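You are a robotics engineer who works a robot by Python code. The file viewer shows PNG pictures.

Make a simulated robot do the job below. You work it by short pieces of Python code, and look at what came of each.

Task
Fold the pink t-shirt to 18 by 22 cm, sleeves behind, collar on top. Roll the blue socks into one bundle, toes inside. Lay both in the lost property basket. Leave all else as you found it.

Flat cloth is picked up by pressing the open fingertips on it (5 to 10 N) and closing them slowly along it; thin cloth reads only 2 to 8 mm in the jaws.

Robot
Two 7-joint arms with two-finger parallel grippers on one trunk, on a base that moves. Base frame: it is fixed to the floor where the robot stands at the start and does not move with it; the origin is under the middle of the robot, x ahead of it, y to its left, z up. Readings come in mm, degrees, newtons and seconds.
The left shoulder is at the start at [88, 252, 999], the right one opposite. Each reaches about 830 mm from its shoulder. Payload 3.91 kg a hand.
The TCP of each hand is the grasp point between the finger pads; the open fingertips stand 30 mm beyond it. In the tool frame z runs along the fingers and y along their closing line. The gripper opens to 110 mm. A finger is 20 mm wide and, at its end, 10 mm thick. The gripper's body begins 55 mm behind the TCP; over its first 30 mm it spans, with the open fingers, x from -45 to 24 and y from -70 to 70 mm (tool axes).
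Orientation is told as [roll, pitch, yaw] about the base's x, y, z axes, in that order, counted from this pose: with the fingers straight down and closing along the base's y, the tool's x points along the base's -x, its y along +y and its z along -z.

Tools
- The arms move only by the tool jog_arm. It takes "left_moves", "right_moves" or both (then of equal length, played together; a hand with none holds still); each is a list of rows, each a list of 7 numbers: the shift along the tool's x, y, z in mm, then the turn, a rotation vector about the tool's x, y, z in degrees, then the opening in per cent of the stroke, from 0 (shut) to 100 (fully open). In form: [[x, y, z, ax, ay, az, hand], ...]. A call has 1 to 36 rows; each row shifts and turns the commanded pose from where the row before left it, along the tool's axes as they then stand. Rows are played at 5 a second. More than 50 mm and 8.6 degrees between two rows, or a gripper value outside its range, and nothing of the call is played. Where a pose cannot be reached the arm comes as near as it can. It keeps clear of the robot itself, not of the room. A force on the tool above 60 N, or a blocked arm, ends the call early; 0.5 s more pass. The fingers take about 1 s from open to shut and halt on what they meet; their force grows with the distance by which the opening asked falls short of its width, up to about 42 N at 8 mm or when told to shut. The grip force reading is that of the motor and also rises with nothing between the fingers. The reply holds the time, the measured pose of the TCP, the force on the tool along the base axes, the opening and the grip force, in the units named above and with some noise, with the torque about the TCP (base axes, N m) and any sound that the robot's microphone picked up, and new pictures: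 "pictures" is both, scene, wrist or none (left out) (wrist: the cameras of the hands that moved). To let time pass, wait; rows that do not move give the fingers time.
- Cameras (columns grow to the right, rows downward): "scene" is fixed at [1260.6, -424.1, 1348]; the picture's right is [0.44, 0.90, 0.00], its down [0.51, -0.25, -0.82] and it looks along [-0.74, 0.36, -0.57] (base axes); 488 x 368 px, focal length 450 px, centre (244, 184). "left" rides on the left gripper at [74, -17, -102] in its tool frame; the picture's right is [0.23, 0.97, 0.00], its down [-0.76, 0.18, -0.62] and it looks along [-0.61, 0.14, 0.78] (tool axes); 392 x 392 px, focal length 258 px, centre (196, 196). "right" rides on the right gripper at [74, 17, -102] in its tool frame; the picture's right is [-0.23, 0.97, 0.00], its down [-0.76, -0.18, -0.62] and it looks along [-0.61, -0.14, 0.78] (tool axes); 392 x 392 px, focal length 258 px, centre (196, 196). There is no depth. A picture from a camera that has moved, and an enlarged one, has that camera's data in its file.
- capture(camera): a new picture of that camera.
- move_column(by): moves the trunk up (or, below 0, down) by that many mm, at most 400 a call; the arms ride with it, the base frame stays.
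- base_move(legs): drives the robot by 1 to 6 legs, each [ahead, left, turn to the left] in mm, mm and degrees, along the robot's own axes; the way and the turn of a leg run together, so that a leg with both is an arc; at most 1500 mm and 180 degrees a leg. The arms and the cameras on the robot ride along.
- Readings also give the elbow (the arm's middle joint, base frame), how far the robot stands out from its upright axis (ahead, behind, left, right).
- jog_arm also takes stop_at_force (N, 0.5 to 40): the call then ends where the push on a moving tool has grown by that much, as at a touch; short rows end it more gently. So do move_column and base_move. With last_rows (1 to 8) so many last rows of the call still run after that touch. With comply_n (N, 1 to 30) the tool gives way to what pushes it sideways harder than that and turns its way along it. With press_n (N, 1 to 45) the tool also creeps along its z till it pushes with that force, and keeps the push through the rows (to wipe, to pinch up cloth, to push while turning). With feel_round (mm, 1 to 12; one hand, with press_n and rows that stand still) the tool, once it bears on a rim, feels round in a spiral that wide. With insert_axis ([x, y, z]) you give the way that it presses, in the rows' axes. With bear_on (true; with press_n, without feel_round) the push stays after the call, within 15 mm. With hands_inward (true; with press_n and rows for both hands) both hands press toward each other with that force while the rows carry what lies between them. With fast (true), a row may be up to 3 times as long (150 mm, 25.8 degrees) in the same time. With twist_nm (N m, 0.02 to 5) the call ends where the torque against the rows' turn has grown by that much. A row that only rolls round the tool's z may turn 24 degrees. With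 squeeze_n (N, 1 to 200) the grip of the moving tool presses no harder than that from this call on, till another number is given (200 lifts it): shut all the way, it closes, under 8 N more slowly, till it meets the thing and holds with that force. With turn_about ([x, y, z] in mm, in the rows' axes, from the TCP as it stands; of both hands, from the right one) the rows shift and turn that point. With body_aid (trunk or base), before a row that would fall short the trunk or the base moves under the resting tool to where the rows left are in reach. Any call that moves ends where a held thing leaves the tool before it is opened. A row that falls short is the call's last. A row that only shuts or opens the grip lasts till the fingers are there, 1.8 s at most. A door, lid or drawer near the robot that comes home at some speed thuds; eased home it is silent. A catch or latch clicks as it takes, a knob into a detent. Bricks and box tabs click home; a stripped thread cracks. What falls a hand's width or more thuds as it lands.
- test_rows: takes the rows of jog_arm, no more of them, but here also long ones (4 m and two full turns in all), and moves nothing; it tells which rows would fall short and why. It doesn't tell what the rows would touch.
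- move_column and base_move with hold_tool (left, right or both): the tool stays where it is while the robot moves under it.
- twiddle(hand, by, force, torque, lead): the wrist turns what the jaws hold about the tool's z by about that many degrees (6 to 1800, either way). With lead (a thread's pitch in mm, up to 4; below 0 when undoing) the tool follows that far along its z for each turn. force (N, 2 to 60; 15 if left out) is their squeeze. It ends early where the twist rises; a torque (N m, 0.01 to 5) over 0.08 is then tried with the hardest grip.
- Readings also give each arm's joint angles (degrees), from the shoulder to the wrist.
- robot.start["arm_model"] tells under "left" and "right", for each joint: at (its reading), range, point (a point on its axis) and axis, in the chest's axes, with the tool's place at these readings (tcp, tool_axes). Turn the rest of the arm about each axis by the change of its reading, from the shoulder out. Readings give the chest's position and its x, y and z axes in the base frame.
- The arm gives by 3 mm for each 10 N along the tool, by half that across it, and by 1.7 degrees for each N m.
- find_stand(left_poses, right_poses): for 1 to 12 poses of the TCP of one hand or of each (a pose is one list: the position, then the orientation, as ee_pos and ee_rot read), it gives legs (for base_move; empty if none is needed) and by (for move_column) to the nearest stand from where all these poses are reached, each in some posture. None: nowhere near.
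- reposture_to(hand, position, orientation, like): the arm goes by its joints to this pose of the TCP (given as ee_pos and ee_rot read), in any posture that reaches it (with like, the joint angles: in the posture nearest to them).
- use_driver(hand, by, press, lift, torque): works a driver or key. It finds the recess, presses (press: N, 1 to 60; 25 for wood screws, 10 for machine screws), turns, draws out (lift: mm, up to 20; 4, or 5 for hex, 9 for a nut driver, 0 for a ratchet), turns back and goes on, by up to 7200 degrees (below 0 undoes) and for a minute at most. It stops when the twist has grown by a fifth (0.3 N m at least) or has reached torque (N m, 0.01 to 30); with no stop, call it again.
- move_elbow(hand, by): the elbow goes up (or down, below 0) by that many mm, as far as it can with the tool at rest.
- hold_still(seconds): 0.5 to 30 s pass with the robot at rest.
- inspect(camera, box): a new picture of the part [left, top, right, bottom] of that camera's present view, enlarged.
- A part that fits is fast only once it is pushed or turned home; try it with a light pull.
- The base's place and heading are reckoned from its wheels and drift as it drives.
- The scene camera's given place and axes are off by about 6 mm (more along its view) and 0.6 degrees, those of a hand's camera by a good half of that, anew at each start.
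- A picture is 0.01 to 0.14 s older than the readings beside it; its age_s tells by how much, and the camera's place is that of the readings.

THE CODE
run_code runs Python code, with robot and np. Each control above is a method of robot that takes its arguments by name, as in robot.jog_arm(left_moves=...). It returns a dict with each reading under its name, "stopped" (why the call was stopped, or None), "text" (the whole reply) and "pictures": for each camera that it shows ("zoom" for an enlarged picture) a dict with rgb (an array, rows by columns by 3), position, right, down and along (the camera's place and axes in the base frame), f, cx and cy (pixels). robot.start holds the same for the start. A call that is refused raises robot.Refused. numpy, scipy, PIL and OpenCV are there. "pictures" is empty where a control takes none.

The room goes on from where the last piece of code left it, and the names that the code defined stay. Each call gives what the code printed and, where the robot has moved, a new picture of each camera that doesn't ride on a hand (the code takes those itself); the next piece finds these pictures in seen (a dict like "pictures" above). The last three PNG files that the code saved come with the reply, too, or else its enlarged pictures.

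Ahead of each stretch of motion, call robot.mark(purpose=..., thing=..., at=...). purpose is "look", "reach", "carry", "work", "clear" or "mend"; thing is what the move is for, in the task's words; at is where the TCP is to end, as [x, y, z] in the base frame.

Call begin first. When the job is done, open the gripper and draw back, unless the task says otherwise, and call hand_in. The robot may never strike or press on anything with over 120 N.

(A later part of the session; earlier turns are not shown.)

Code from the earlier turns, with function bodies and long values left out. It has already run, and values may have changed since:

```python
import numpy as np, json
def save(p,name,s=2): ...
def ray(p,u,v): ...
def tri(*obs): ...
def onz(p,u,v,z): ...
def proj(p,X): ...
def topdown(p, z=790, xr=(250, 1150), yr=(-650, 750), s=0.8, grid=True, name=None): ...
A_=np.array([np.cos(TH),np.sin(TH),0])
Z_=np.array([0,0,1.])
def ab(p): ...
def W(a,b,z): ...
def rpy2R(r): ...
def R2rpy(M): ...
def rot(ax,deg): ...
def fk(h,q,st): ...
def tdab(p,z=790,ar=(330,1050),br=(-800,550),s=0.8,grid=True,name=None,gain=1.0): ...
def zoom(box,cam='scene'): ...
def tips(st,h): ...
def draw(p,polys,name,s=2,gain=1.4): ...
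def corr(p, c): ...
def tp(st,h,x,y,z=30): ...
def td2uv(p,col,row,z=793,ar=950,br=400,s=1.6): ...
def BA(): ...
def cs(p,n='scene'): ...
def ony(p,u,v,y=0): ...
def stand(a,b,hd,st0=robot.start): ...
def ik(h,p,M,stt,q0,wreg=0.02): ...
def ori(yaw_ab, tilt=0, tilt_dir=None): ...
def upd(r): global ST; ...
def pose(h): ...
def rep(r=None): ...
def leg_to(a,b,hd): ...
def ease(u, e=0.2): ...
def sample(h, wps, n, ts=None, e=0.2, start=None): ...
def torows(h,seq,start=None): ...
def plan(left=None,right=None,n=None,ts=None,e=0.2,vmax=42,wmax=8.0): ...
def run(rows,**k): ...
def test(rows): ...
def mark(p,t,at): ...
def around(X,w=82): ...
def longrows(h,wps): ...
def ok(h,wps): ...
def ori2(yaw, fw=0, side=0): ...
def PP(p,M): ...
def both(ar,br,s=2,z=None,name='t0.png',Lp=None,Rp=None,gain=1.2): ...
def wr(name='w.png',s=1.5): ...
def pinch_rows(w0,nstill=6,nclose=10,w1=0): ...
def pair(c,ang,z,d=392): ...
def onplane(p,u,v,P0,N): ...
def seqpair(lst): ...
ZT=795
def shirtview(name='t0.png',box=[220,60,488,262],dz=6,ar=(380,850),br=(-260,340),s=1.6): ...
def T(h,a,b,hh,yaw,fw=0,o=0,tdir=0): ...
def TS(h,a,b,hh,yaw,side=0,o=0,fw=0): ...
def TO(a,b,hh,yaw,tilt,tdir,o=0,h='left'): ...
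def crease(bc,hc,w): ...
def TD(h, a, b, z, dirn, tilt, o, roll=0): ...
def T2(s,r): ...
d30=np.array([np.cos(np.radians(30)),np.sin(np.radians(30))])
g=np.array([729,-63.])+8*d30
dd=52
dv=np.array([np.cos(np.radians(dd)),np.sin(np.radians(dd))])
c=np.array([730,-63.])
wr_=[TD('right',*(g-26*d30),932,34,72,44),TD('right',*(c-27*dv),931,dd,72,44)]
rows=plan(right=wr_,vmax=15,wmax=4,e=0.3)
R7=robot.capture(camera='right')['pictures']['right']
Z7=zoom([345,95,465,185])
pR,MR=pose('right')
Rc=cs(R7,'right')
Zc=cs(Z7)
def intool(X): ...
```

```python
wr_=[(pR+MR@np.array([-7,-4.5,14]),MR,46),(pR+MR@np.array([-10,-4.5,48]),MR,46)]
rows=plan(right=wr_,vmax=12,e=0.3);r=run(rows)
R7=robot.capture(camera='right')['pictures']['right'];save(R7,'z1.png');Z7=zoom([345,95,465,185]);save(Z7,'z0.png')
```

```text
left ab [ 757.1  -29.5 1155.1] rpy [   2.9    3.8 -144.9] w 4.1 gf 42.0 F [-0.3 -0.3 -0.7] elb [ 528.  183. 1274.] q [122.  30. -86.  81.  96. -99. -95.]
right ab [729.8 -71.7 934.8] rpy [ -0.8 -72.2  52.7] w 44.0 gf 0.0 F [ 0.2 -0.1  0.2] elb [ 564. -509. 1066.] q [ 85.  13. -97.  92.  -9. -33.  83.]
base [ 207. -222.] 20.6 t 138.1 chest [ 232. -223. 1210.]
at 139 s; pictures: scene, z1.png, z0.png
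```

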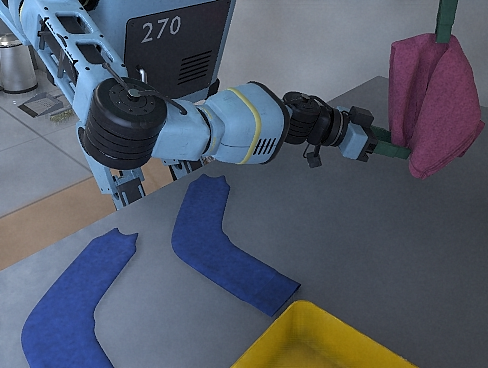

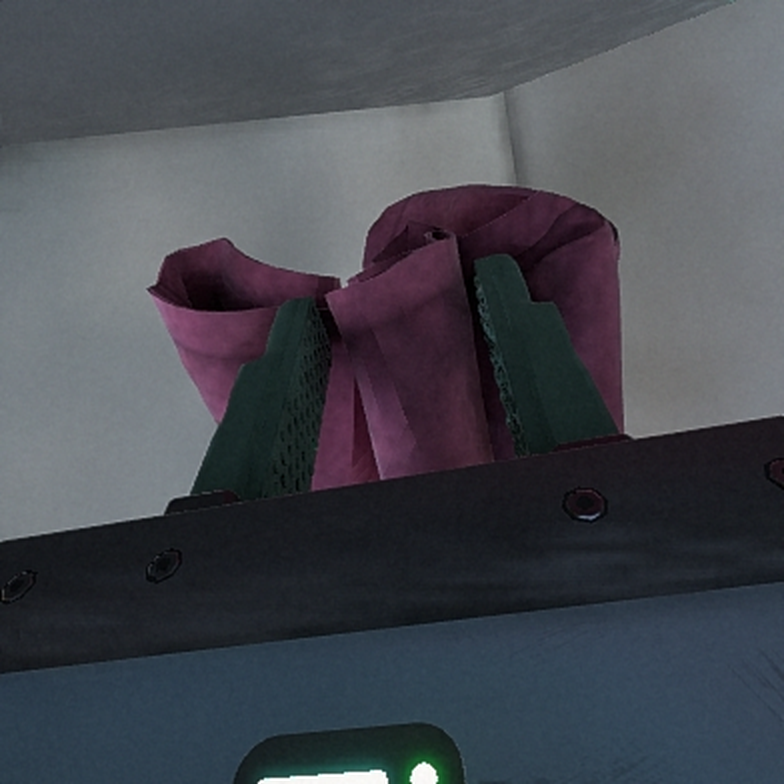

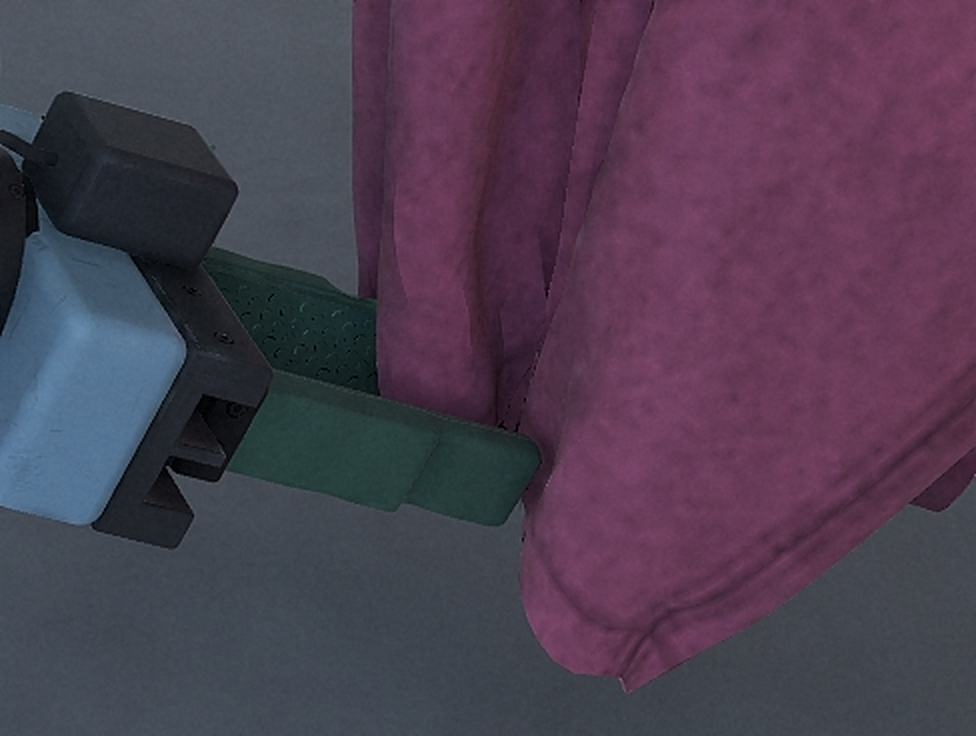

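```python
rows={'right_moves':[[0,0,3,0,0,0,36],[0,0,3,0,0,0,30],[0,0,1,0,0,0,22],[0,0,0,0,0,0,12],[0,0,0,0,0,0,0],[0,0,0,0,0,0,0]]}
r=run(rows)
R7=zoom([100,60,300,260],'right');save(R7,'z1.png');Z7=zoom([345,95,465,185]);save(Z7,'z0.png')
```

```text
left ab [ 757.1  -29.5 1155.1] rpy [   2.9    3.8 -144.9] w 4.1 gf 42.0 F [ 0.  -0.2 -0.8] elb [ 528.  183. 1274.] q [122.  30. -86.  81.  96. -99. -95.]
right ab [733.5 -66.2 932.4] rpy [ -0.8 -72.2  52.8] w 4.1 gf 42.0 F [ 0.4 -0.   0.5] elb [ 564. -503. 1064.] q [ 85.  12. -97.  90.  -9. -32.  83.]
base [ 207. -222.] 20.6 t 141.4 chest [ 232. -223. 1210.]
at 142 s; pictures: scene, z1.png, z0.png
```

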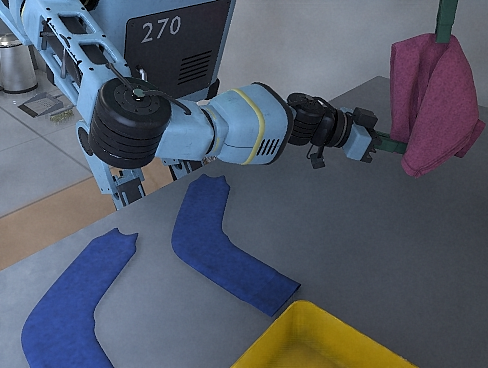

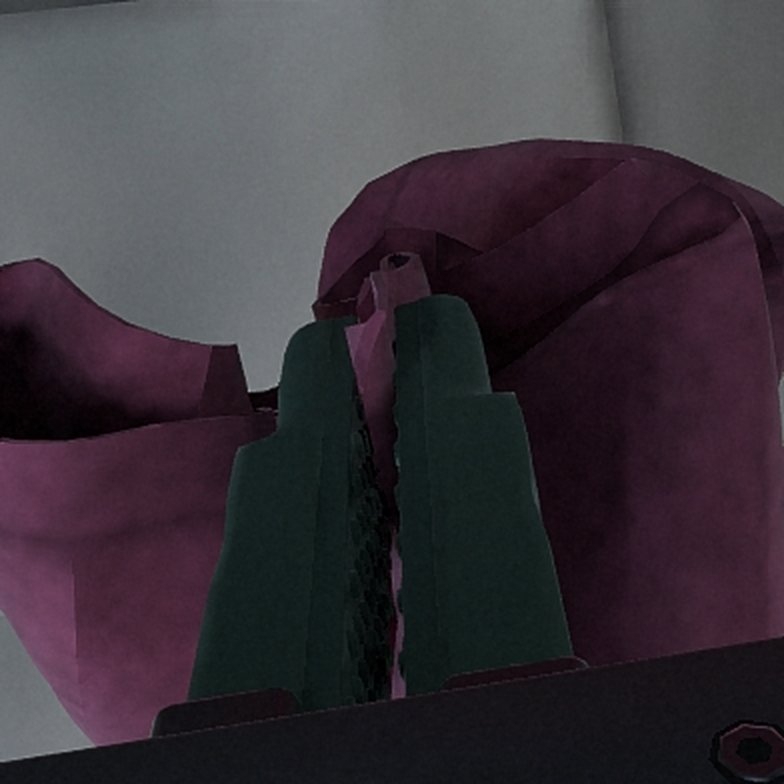

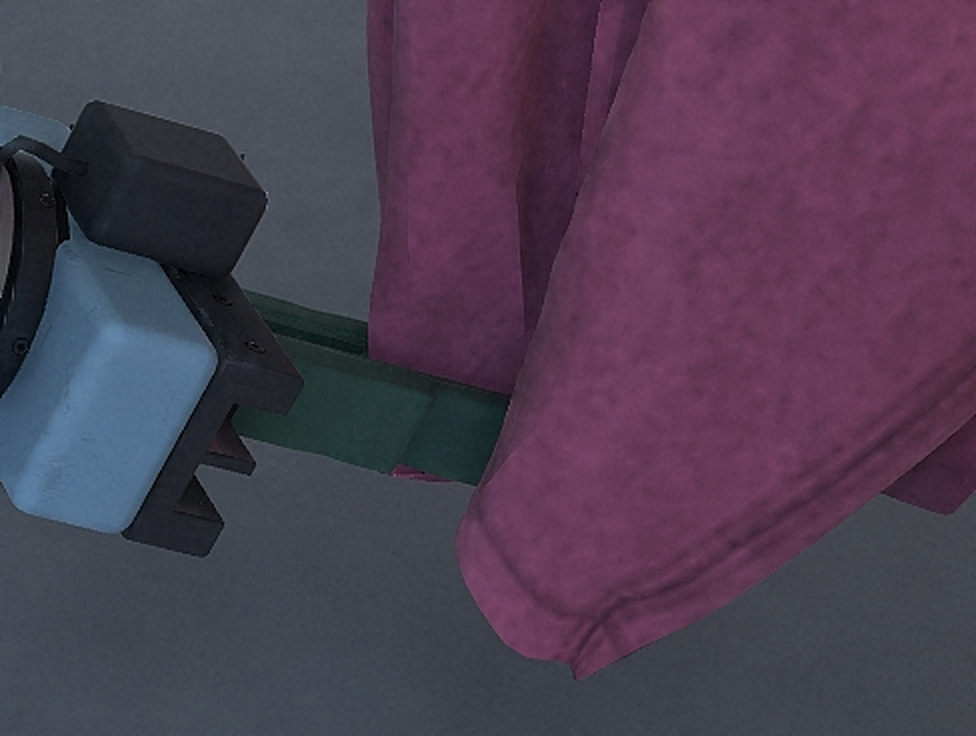

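```python
wl=[TO(725,70,290,-165,2,0),TO(680,165,232,-180,0,0)]
wr_=[TD('right',665,-55,950,72,45,0),TD('right',620,-10,965,90,18,0)]
rows=plan(left=wl,right=wr_,vmax=18,wmax=4,e=0.25);t=test(rows)
wl2=[TO(675,90,150,-180,15,90),TO(670,-10,45,-180,30,90)]
wr2=[TD('right',615,-90,905,90,12,0),TD('right',610,-200,850,90,10,0)]
test({'left_moves':torows('left',wl+wl2),'right_moves':torows('right',wr_+wr2)})
if 'fall short' not in t['text']:
    mark('mend','pink t-shirt',wl[-1][0]);r=run(rows)
    wr();save(zoom([250,30,488,210]),'z0.png')
```

```text
every row is in reach
every row is in reach
left ab [ 680.2  165.3 1062.1] rpy [  -0.2    0.4 -179.8] w 4.1 gf 42.1 F [-0.4 -0.5 -0.7] elb [ 412.  315. 1217.] q [ 113.   62.  -87.   99.   92.  -96. -145.]
right ab [619.9 -19.5 993.5] rpy [  0.  -18.   90.2] w 4.1 gf 42.6 F [ 0.4 -0.2 -0.4] elb [ 581. -384. 1159.] q [101.  -8. -86.  78.  82. -76.  -2.]
base [ 207. -222.] 20.6 t 148.2 chest [ 232. -223. 1209.]
at 148 s; pictures: scene, w.png, z0.png
```

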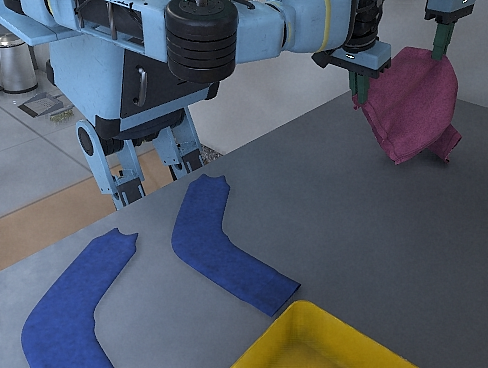

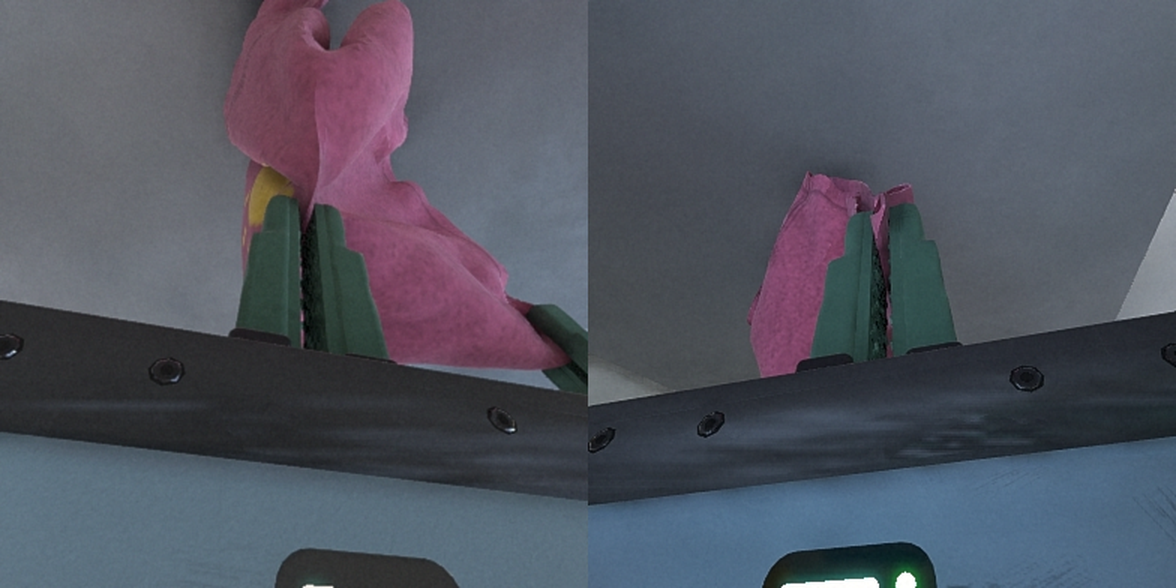

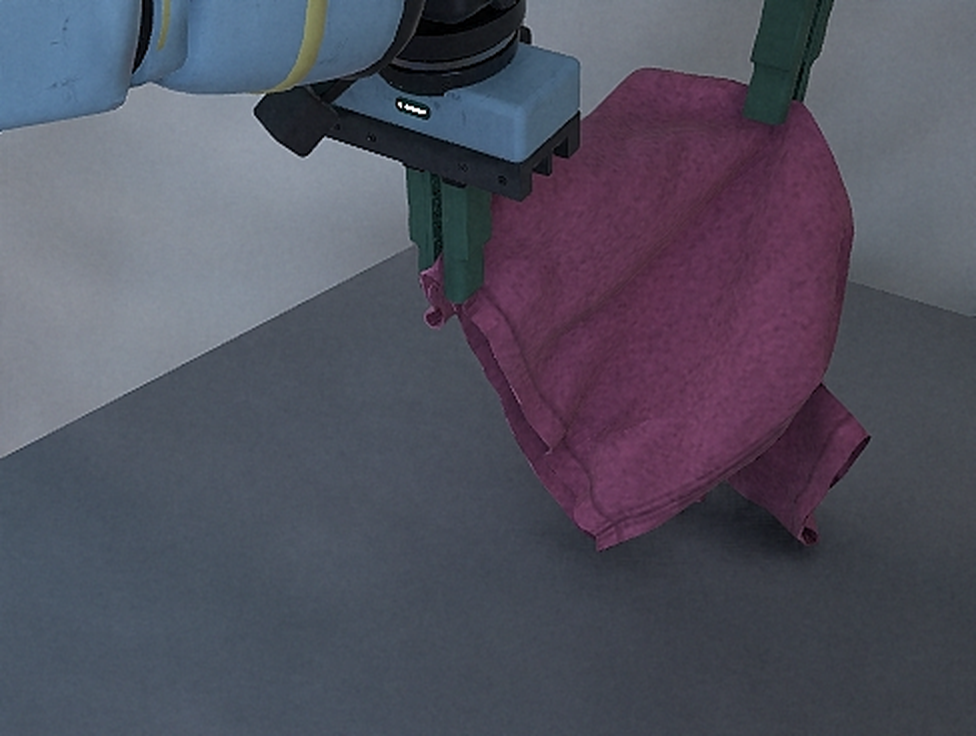

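```python
wl2=[TO(678,125,195,-180,8,90),TO(675,50,115,-180,20,90),TO(672,-25,35,-180,28,90)]
wr2=[TD('right',617,-55,935,90,16,0),TD('right',613,-135,880,90,16,0),TD('right',610,-215,840,90,16,0)]
mark('mend','pink t-shirt',wl2[-1][0])
rows=plan(left=wl2,right=wr2,vmax=20,e=0.25);t=test(rows)
if 'fall short' not in t['text']:
    r=run(rows)
    wr();Z=shirtview();save(Z,'z0.png')
```

```text
every row is in reach
left ab [670.6 -41.1 862.2] rpy [-27.4  -0.3 180. ] w 4.1 gf 42.0 F [-1.1 -2.7  0.9] elb [ 548.  136. 1131.] q [  98.   21. -104.   91.   70.  -98. -108.]
right ab [ 609.3 -223.   868.5] rpy [  0.1 -16.1  89.8] w 4.1 gf 41.7 F [ 0.7  2.8 -1.6] elb [ 564. -577. 1104.] q [ 91.  25. -96. 107.  71. -66.  -3.]
base [ 207. -222.] 20.6 t 152.9 chest [ 232. -223. 1210.]
at 154 s; pictures: scene, w.png, t0.png, z0.png
```

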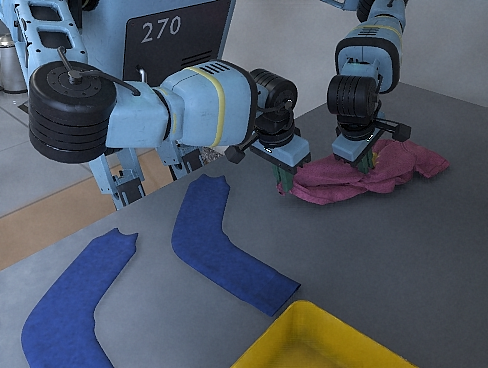

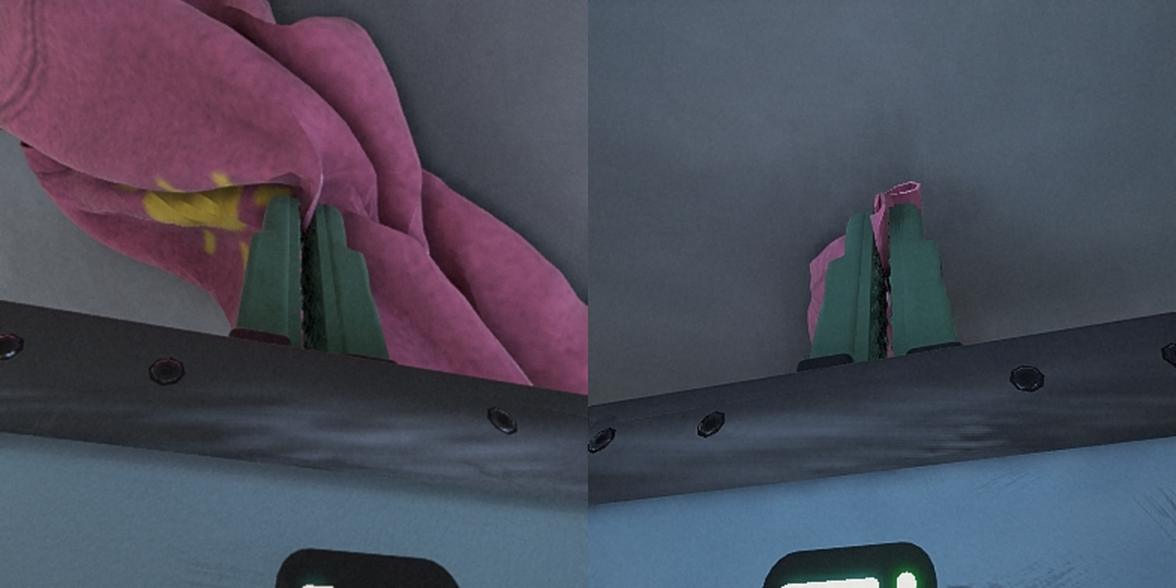

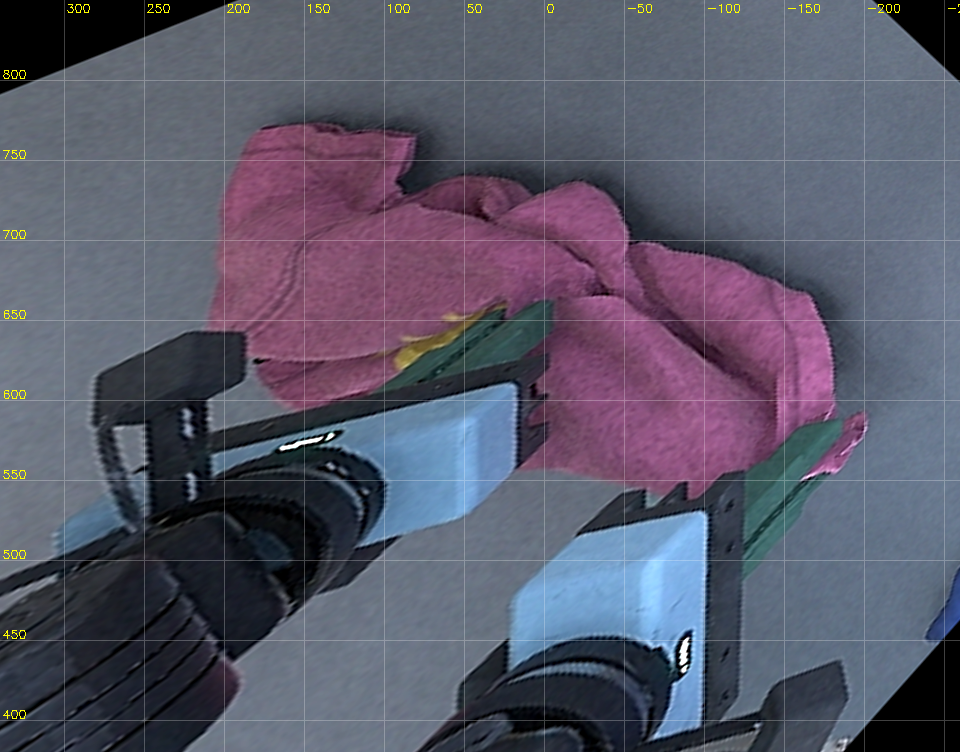

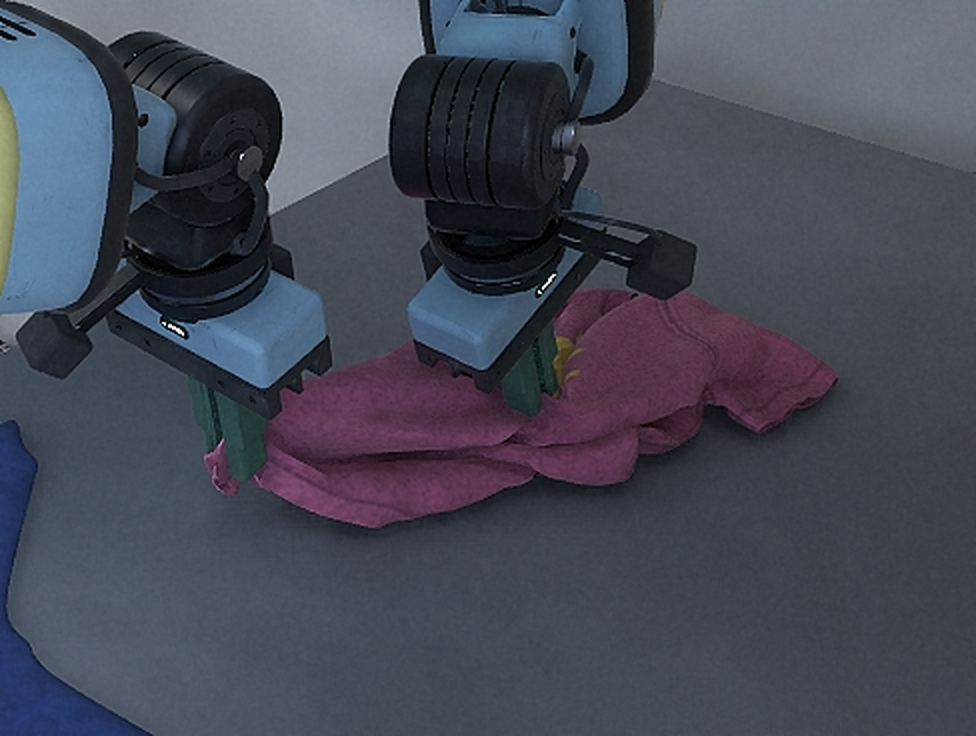

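```python
mark('mend','pink t-shirt',W(600,170,930))
wl=[TO(672,-27,35,-180,28,90,24),TO(668,-35,85,-175,20,90,35),TO(630,70,125,-135,5,90,50),TO(605,175,105,-90,0,0,50)]
rows=plan(left=wl,n=22,ts=[3,7,14,22],e=0.1);t=test(rows);r=run(rows)
L8=robot.capture(camera='left')['pictures']['left'];save(L8,'z1.png');Z8=shirtview();save(Z8,'z0.png')
```

```text
every row is in reach
left ab [605.1 175.7 935.7] rpy [  0.2   0.5 -90. ] w 51.0 gf 0.0 F [-0.1  0.1  0. ] elb [ 350.  343. 1172.] q [ 94.  73. -86. 114.  81. -82. -51.]
right ab [ 609.4 -223.4  868.8] rpy [  0.1 -16.1  89.7] w 4.1 gf 41.8 F [ 0.3  0.  -0.7] elb [ 564. -577. 1104.] q [ 91.  25. -96. 107.  72. -66.  -3.]
base [ 207. -222.] 20.6 t 158.6 chest [ 232. -223. 1209.]
at 159 s; pictures: scene, z1.png, t0.png, z0.png
```

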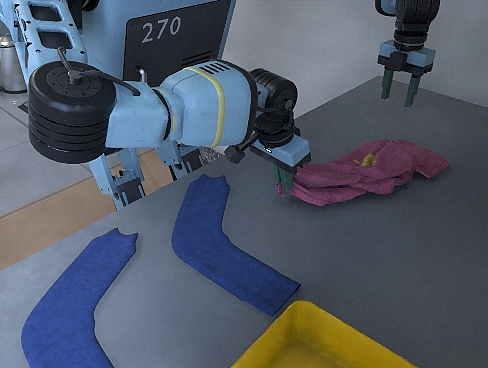

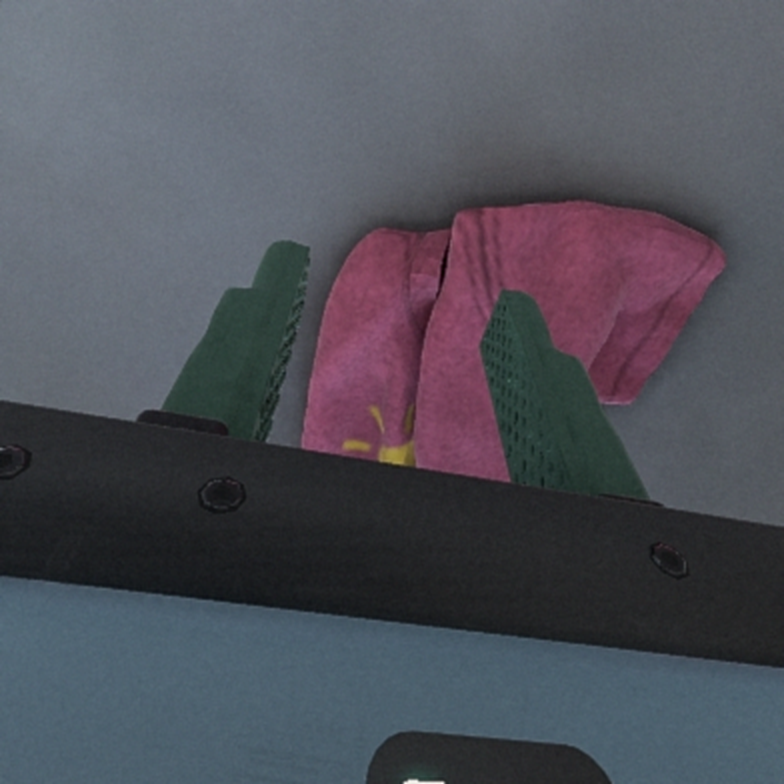

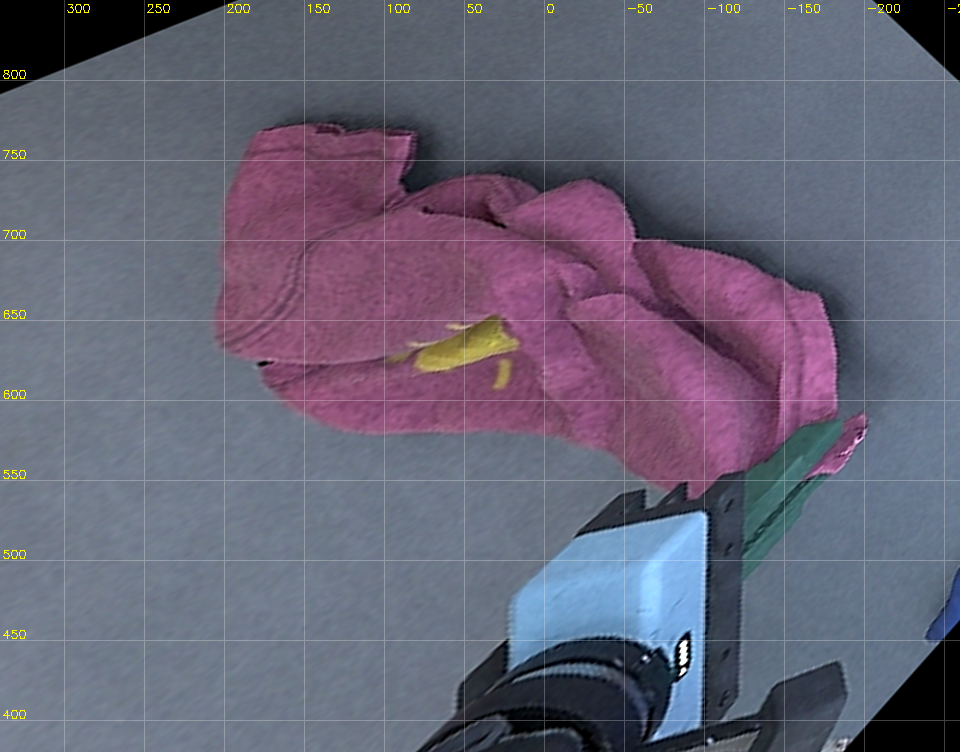

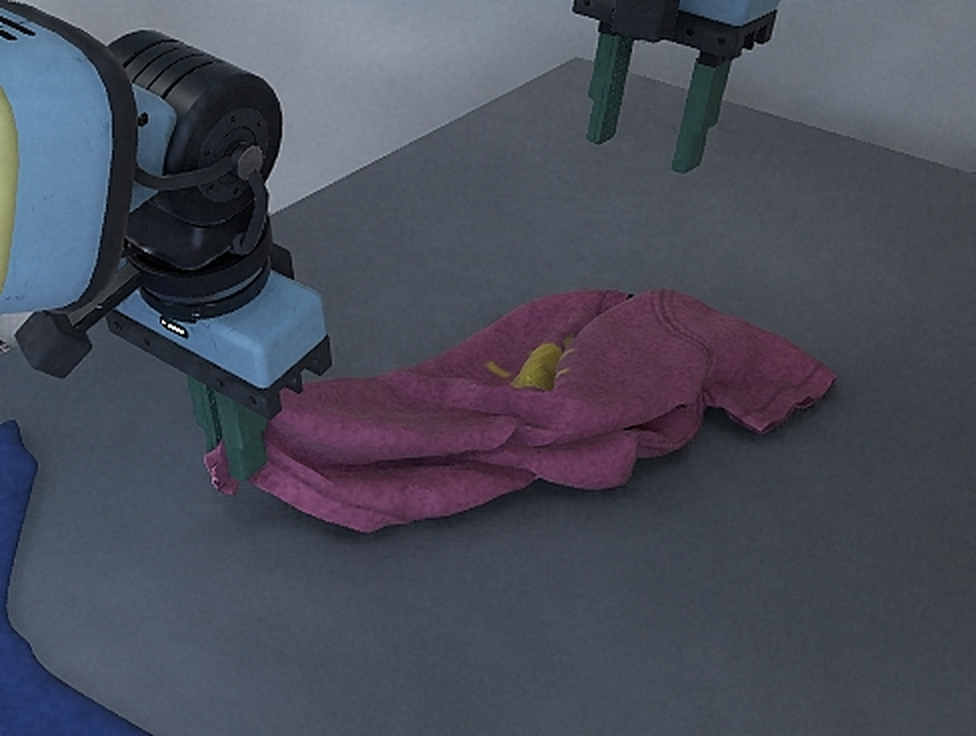

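```python
L9=zoom([135,85,275,225],'left');L9b=dict(L9);L9b['rgb']=np.clip(L9['rgb']*1.4,0,255).astype(np.uint8);save(L9b,'z1.png')
Z9=zoom([350,120,432,182]);Z9b=dict(Z9);Z9b['rgb']=np.clip(Z9['rgb']*1.5,0,255).astype(np.uint8);save(Z9b,'z0.png')
tdab(cs(L8,'left'),z=ZT+15,ar=(530,810),br=(0,240),s=3,name='t0.png',gain=1.3)
```

```text
at 159 s; pictures: z1.png, z0.png, t0.png
```

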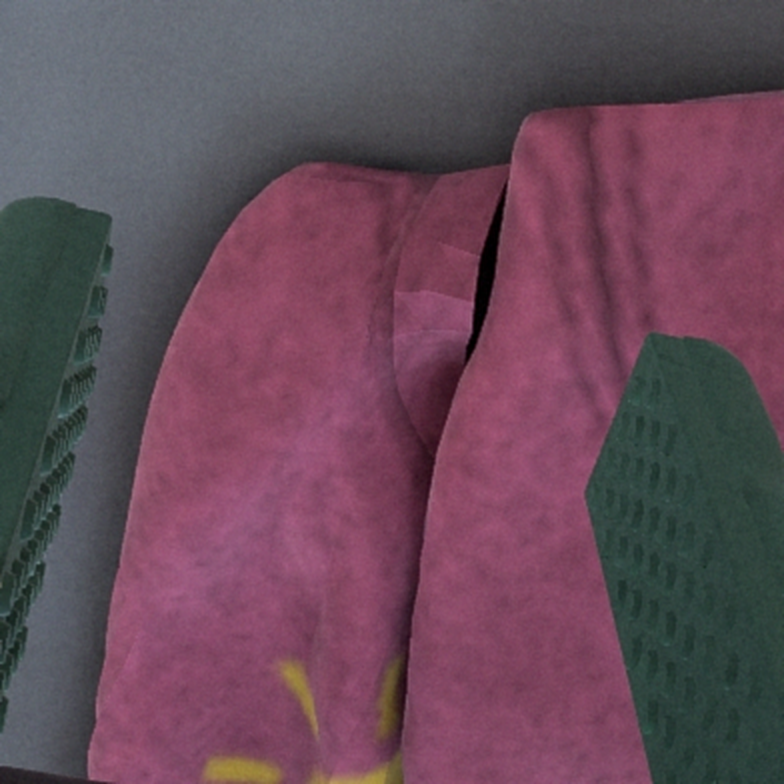

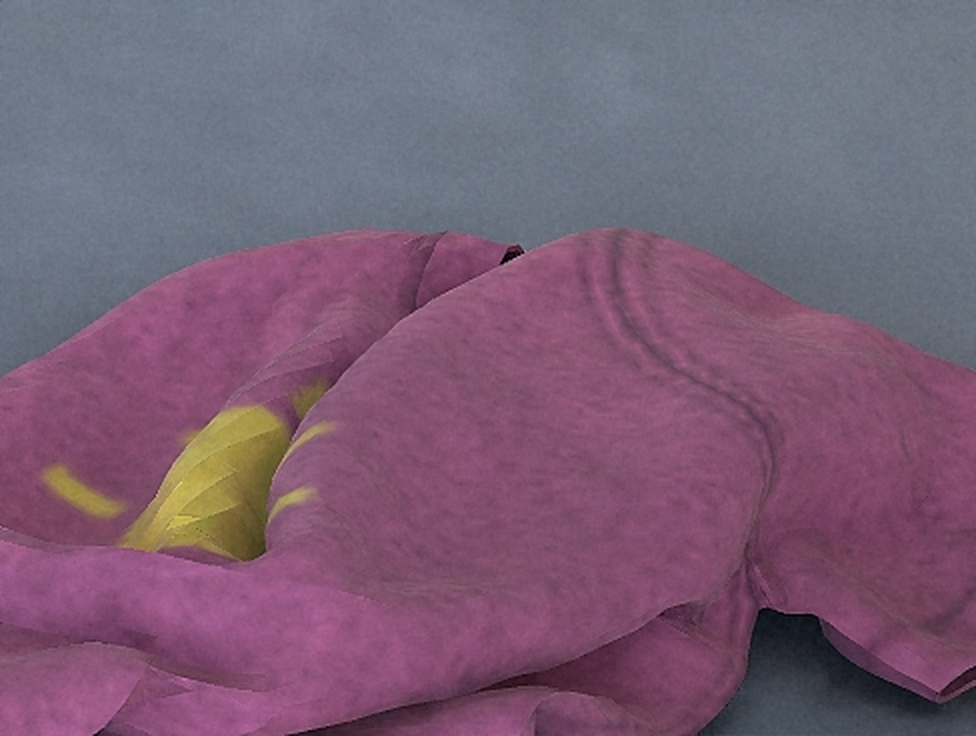

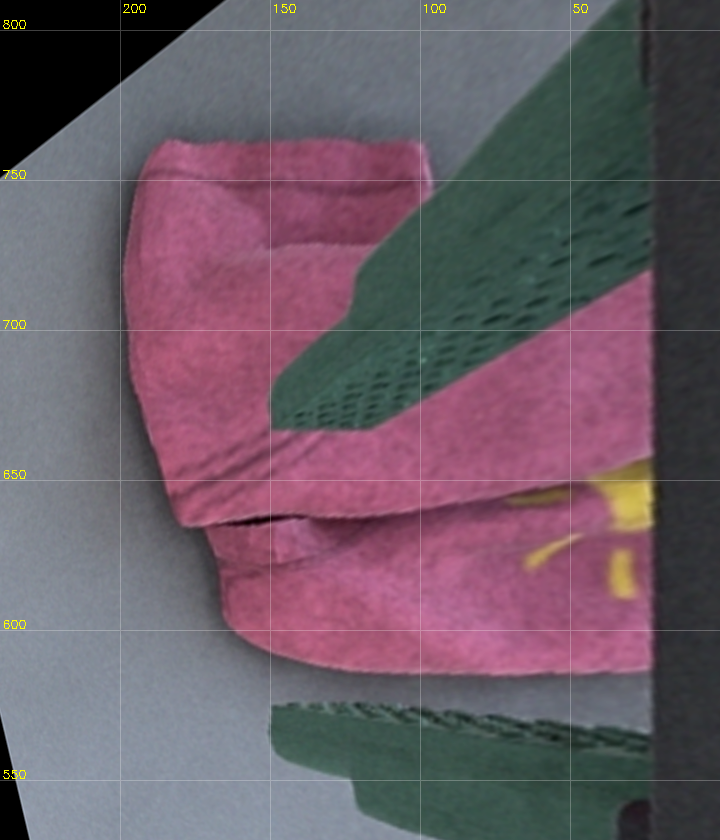

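```python
def scoop(h,a,b,hc,w,tilt,dirn,yaw,o=None):
    # lower finger's inner tip corner at (a,b,hc); fingers point toward dirn; closing line in that vertical plane
    d=rot([0,0,1],dirn)@A_;up=d*np.cos(np.radians(tilt))+Z_*np.sin(np.radians(tilt))
    M=ori(yaw,tilt,dirn);z0=800 if h=='left' else 797
    c=W(a,b,z0+hc)+up*w/2
    return (c-30*M[:,2],M,w if o is None else o)
wl=[scoop('left',570,150,30,42,28,0,-90),scoop('left',578,149,7,42,30,0,-90),scoop('left',595,149,5,42,30,0,-90)]
mark('mend','pink t-shirt',wl[-1][0])
rows=plan(left=wl,vmax=18,e=0.25);test(rows);r=run(rows)
L9=zoom([100,60,330,290],'left');save(L9,'z1.png');save(zoom([350,120,432,182]),'z0.png')
```

```text
every row is in reach
left ab [597.7 148.7 841.4] rpy [ 30.   -0.1 -90.3] w 42.0 gf 0.1 F [-0.2 -0.4 -0.1] elb [ 315.  350. 1147.] q [ 78.  77. -96. 125.  31. -50. -21.]
right ab [ 609.3 -223.3  868.8] rpy [  0.1 -16.1  89.8] w 4.1 gf 41.9 F [ 0.4 -0.  -0.6] elb [ 563. -576. 1105.] q [ 91.  25. -96. 107.  71. -66.  -3.]
base [ 207. -222.] 20.6 t 161.6 chest [ 232. -223. 1210.]
at 163 s; pictures: scene, z1.png, z0.png
```

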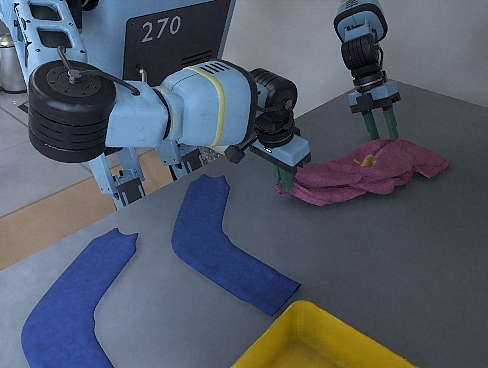

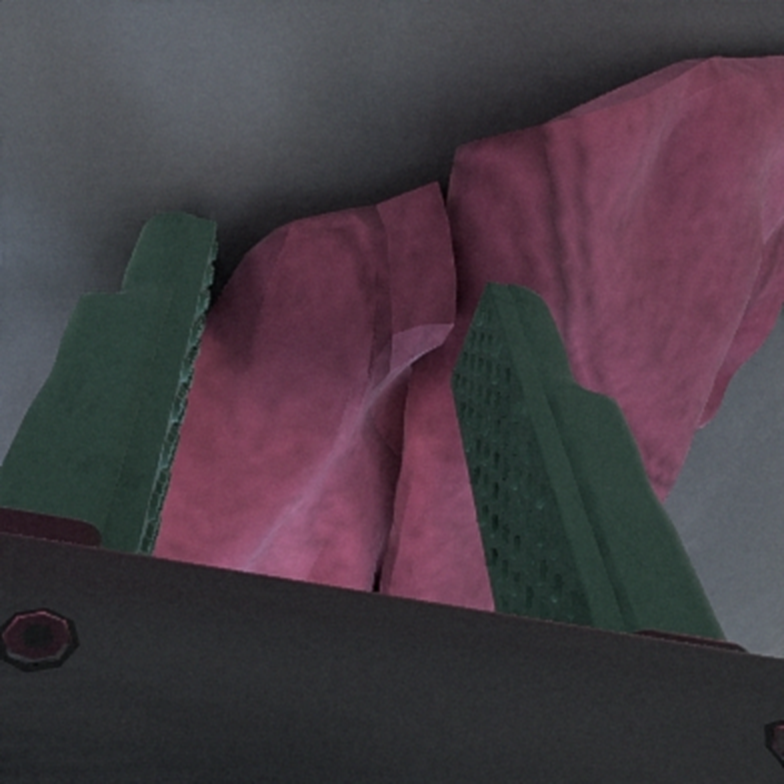

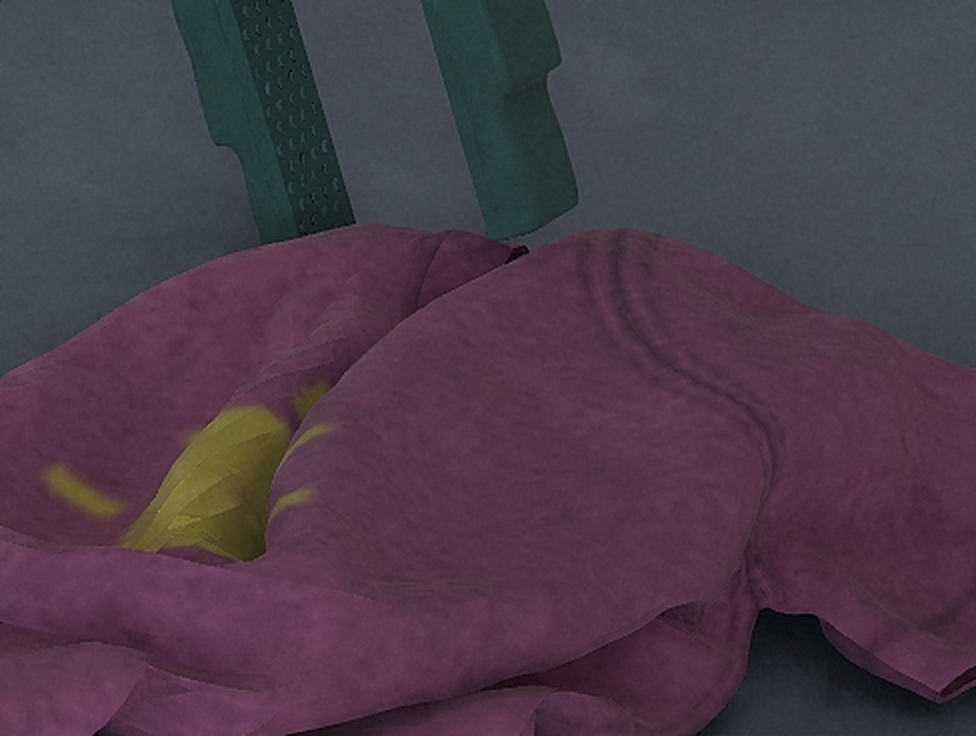

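```python
wl=[scoop('left',597,144,5,38,30,0,-90),scoop('left',600,143,5,20,30,0,-90),scoop('left',603,143,5,4,30,0,-90,0)]
rows=plan(left=wl,n=9,ts=[2,6,9],e=0.1);rows['left_moves']+=[[0]*7]*2
r=run(rows)
L9=zoom([100,60,330,290],'left');save(L9,'z1.png');save(zoom([350,120,432,182]),'z0.png')
```

```text
left ab [590.2 143.2 832.4] rpy [ 29.9   0.1 -89.9] w 3.9 gf 6.6 F [ 0.2 -0.1  0.5] elb [ 316.  348. 1142.] q [ 77.  76. -97. 125.  28. -51. -18.]
right ab [ 609.3 -223.4  868.8] rpy [  0.1 -16.1  89.8] w 4.1 gf 41.9 F [ 0.6  0.  -0.6] elb [ 563. -576. 1105.] q [ 91.  25. -96. 107.  71. -66.  -3.]
base [ 207. -222.] 20.6 t 165.7 chest [ 232. -223. 1210.]
at 166 s; pictures: scene, z1.png, z0.png
```

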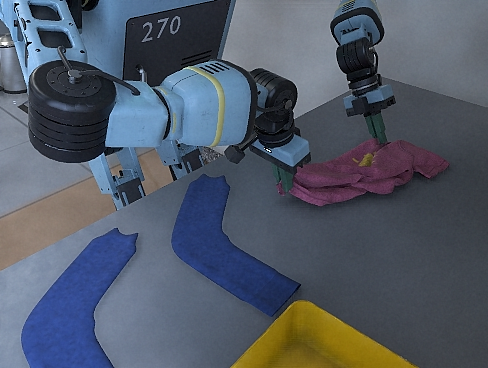

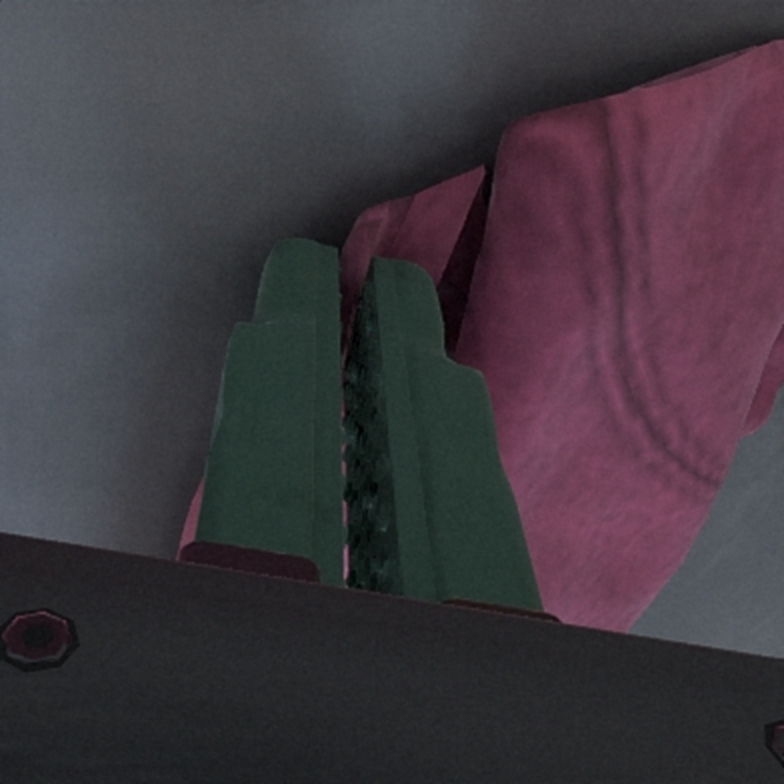

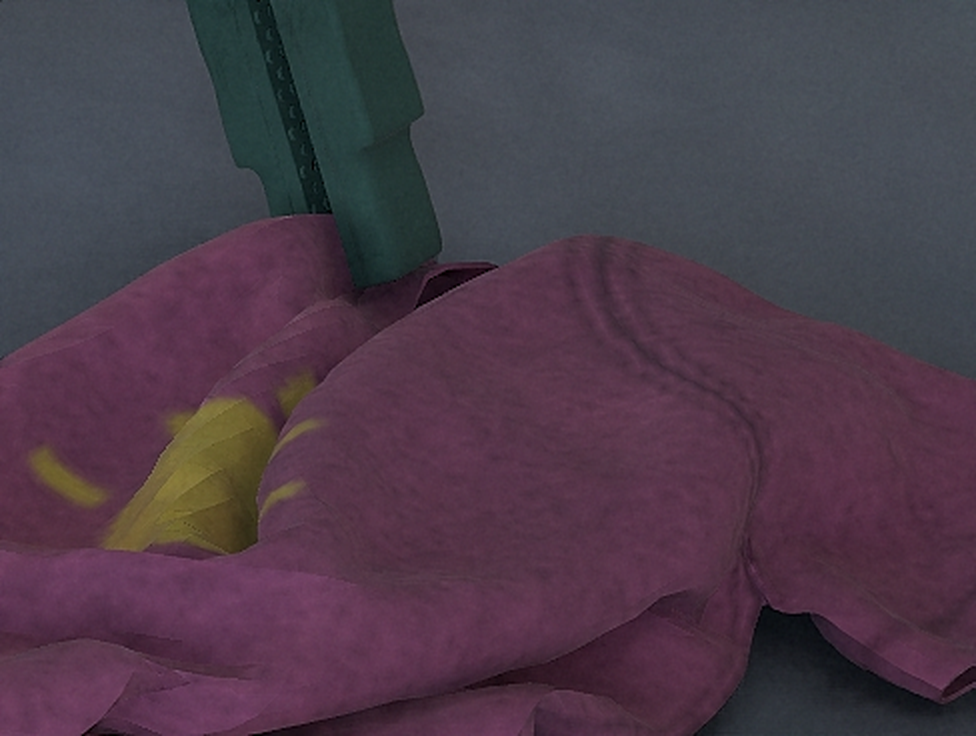

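```python
def OP(c,z,fw,d,o=0,sr=-15,ang=0):
    t=np.array([-np.sin(np.radians(ang)),np.cos(np.radians(ang))]);c=np.array(c,float)
    Ml=ori(-90+ang,fw,ang);Mr=rot([0,0,1],ang)@ori2(90,fw,sr)
    # c,z: the fold line itself (20 mm up the left fingers, 38 mm up the right ones)
    return (W(*(c+t*d/2),z+1.5)-10*Ml[:,2],Ml,o),(W(*(c-t*d/2),z-1.5)+8*Mr[:,2],Mr,o)
s1=[OP((600,-36),900,15,372,sr=5),OP((570,-30),1030,10,385,sr=-10),OP((505,-25),1165,15,392)]
s2=[OP((680,-25),990,10,392),OP((850,-25),832,0,392)]
al=s1+s2
test({'left_moves':torows('left',[s[0] for s in al]),'right_moves':torows('right',[s[1] for s in al])})
mark('mend','pink t-shirt',s1[1][0][0])
rows=plan(left=[s[0] for s in s1[:2]],right=[s[1] for s in s1[:2]],vmax=20,e=0.2);t=test(rows)
r=run(rows);wr();save(zoom([230,20,488,215]),'z0.png')
```

```text
left hand would fall short: row 5 (row 5: the arm is stretched; short by 6.0 mm and 0.0 degrees; the last pose is in reach with the trunk moved by -150.0 mm; with body_aid the robot looks for a place from which the rows are in reach)
right hand would fall short: row 5 (row 5: the arm is stretched; short by 51.0 mm and 2.0 degrees; the last pose is in reach with the trunk moved by -100.0 mm; with body_aid the robot looks for a place from which the rows are in reach)
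every row is in reach
left ab [ 568.6  162.4 1041.4] rpy [ 10.   -0.2 -89.9] w 3.9 gf 7.0 F [-0.1 -0.5 -0.4] elb [ 298.  358. 1200.] q [102.  82. -77. 130.  86. -88. -45.]
right ab [ 571.4 -223.4 1021.2] rpy [-10.2   9.8  88.4] w 4.1 gf 42.4 F [ 0.6  0.4 -0.4] elb [ 594. -494. 1227.] q [114.  11. -94. 115.  86. -98.  16.]
base [ 207. -222.] 20.6 t 169.6 chest [ 232. -223. 1209.]
at 170 s; pictures: scene, w.png, z0.png
```

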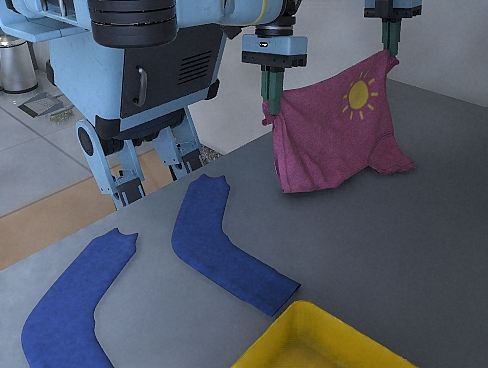

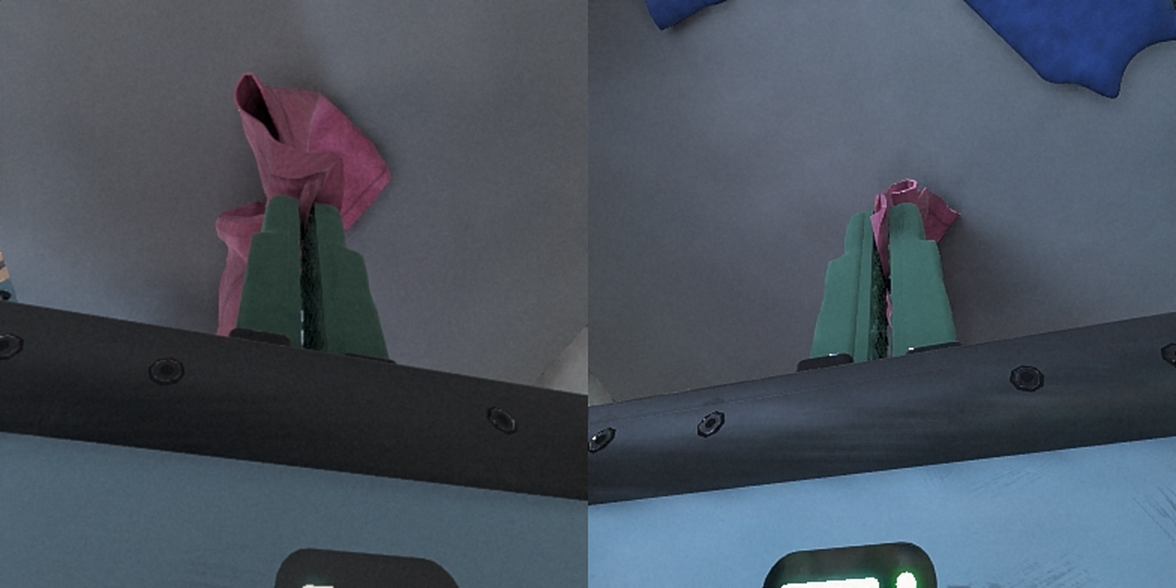

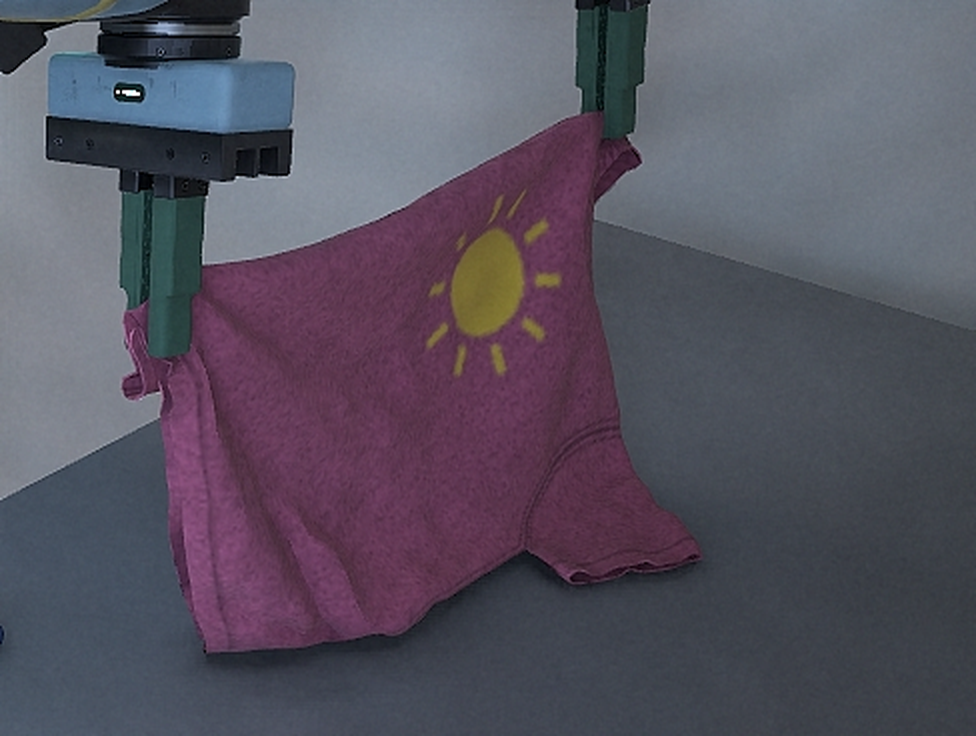

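```python
s1=[OP((530,-28),1110,13,398,sr=-12),OP((485,-25),1172,15,404,sr=-12)]
s2=[OP((660,-25),990,12,402,sr=-12),OP((825,-25),836,14,400,sr=-5)]
al=s1+s2
test({'left_moves':torows('left',[s[0] for s in al]),'right_moves':torows('right',[s[1] for s in al])})
mark('mend','pink t-shirt',s1[1][0][0])
rows=plan(left=[s[0] for s in s1],right=[s[1] for s in s1],vmax=16,e=0.3);t=test(rows)
if 'fall short' not in t['text']:
    r=run(rows);wr();save(zoom([200,0,440,180]),'z0.png')
```

```text
every row is in reach
every row is in reach
left ab [ 481.   176.8 1182.6] rpy [ 15.2   0.1 -90. ] w 3.9 gf 6.4 F [-0.1 -1.5 -0.7] elb [ 234.  364. 1219.] q [ 118.   92.  -60.  137.  108. -105.  -45.]
right ab [ 487.  -228.5 1162.3] rpy [-15.2  11.6  86.6] w 4.1 gf 42.0 F [ 0.7  1.1 -0.4] elb [ 550. -475. 1373.] q [139.   8. -85. 122. 112. -99.  28.]
base [ 207. -222.] 20.6 t 173.2 chest [ 232. -223. 1209.]
at 174 s; pictures: scene, w.png, z0.png
```

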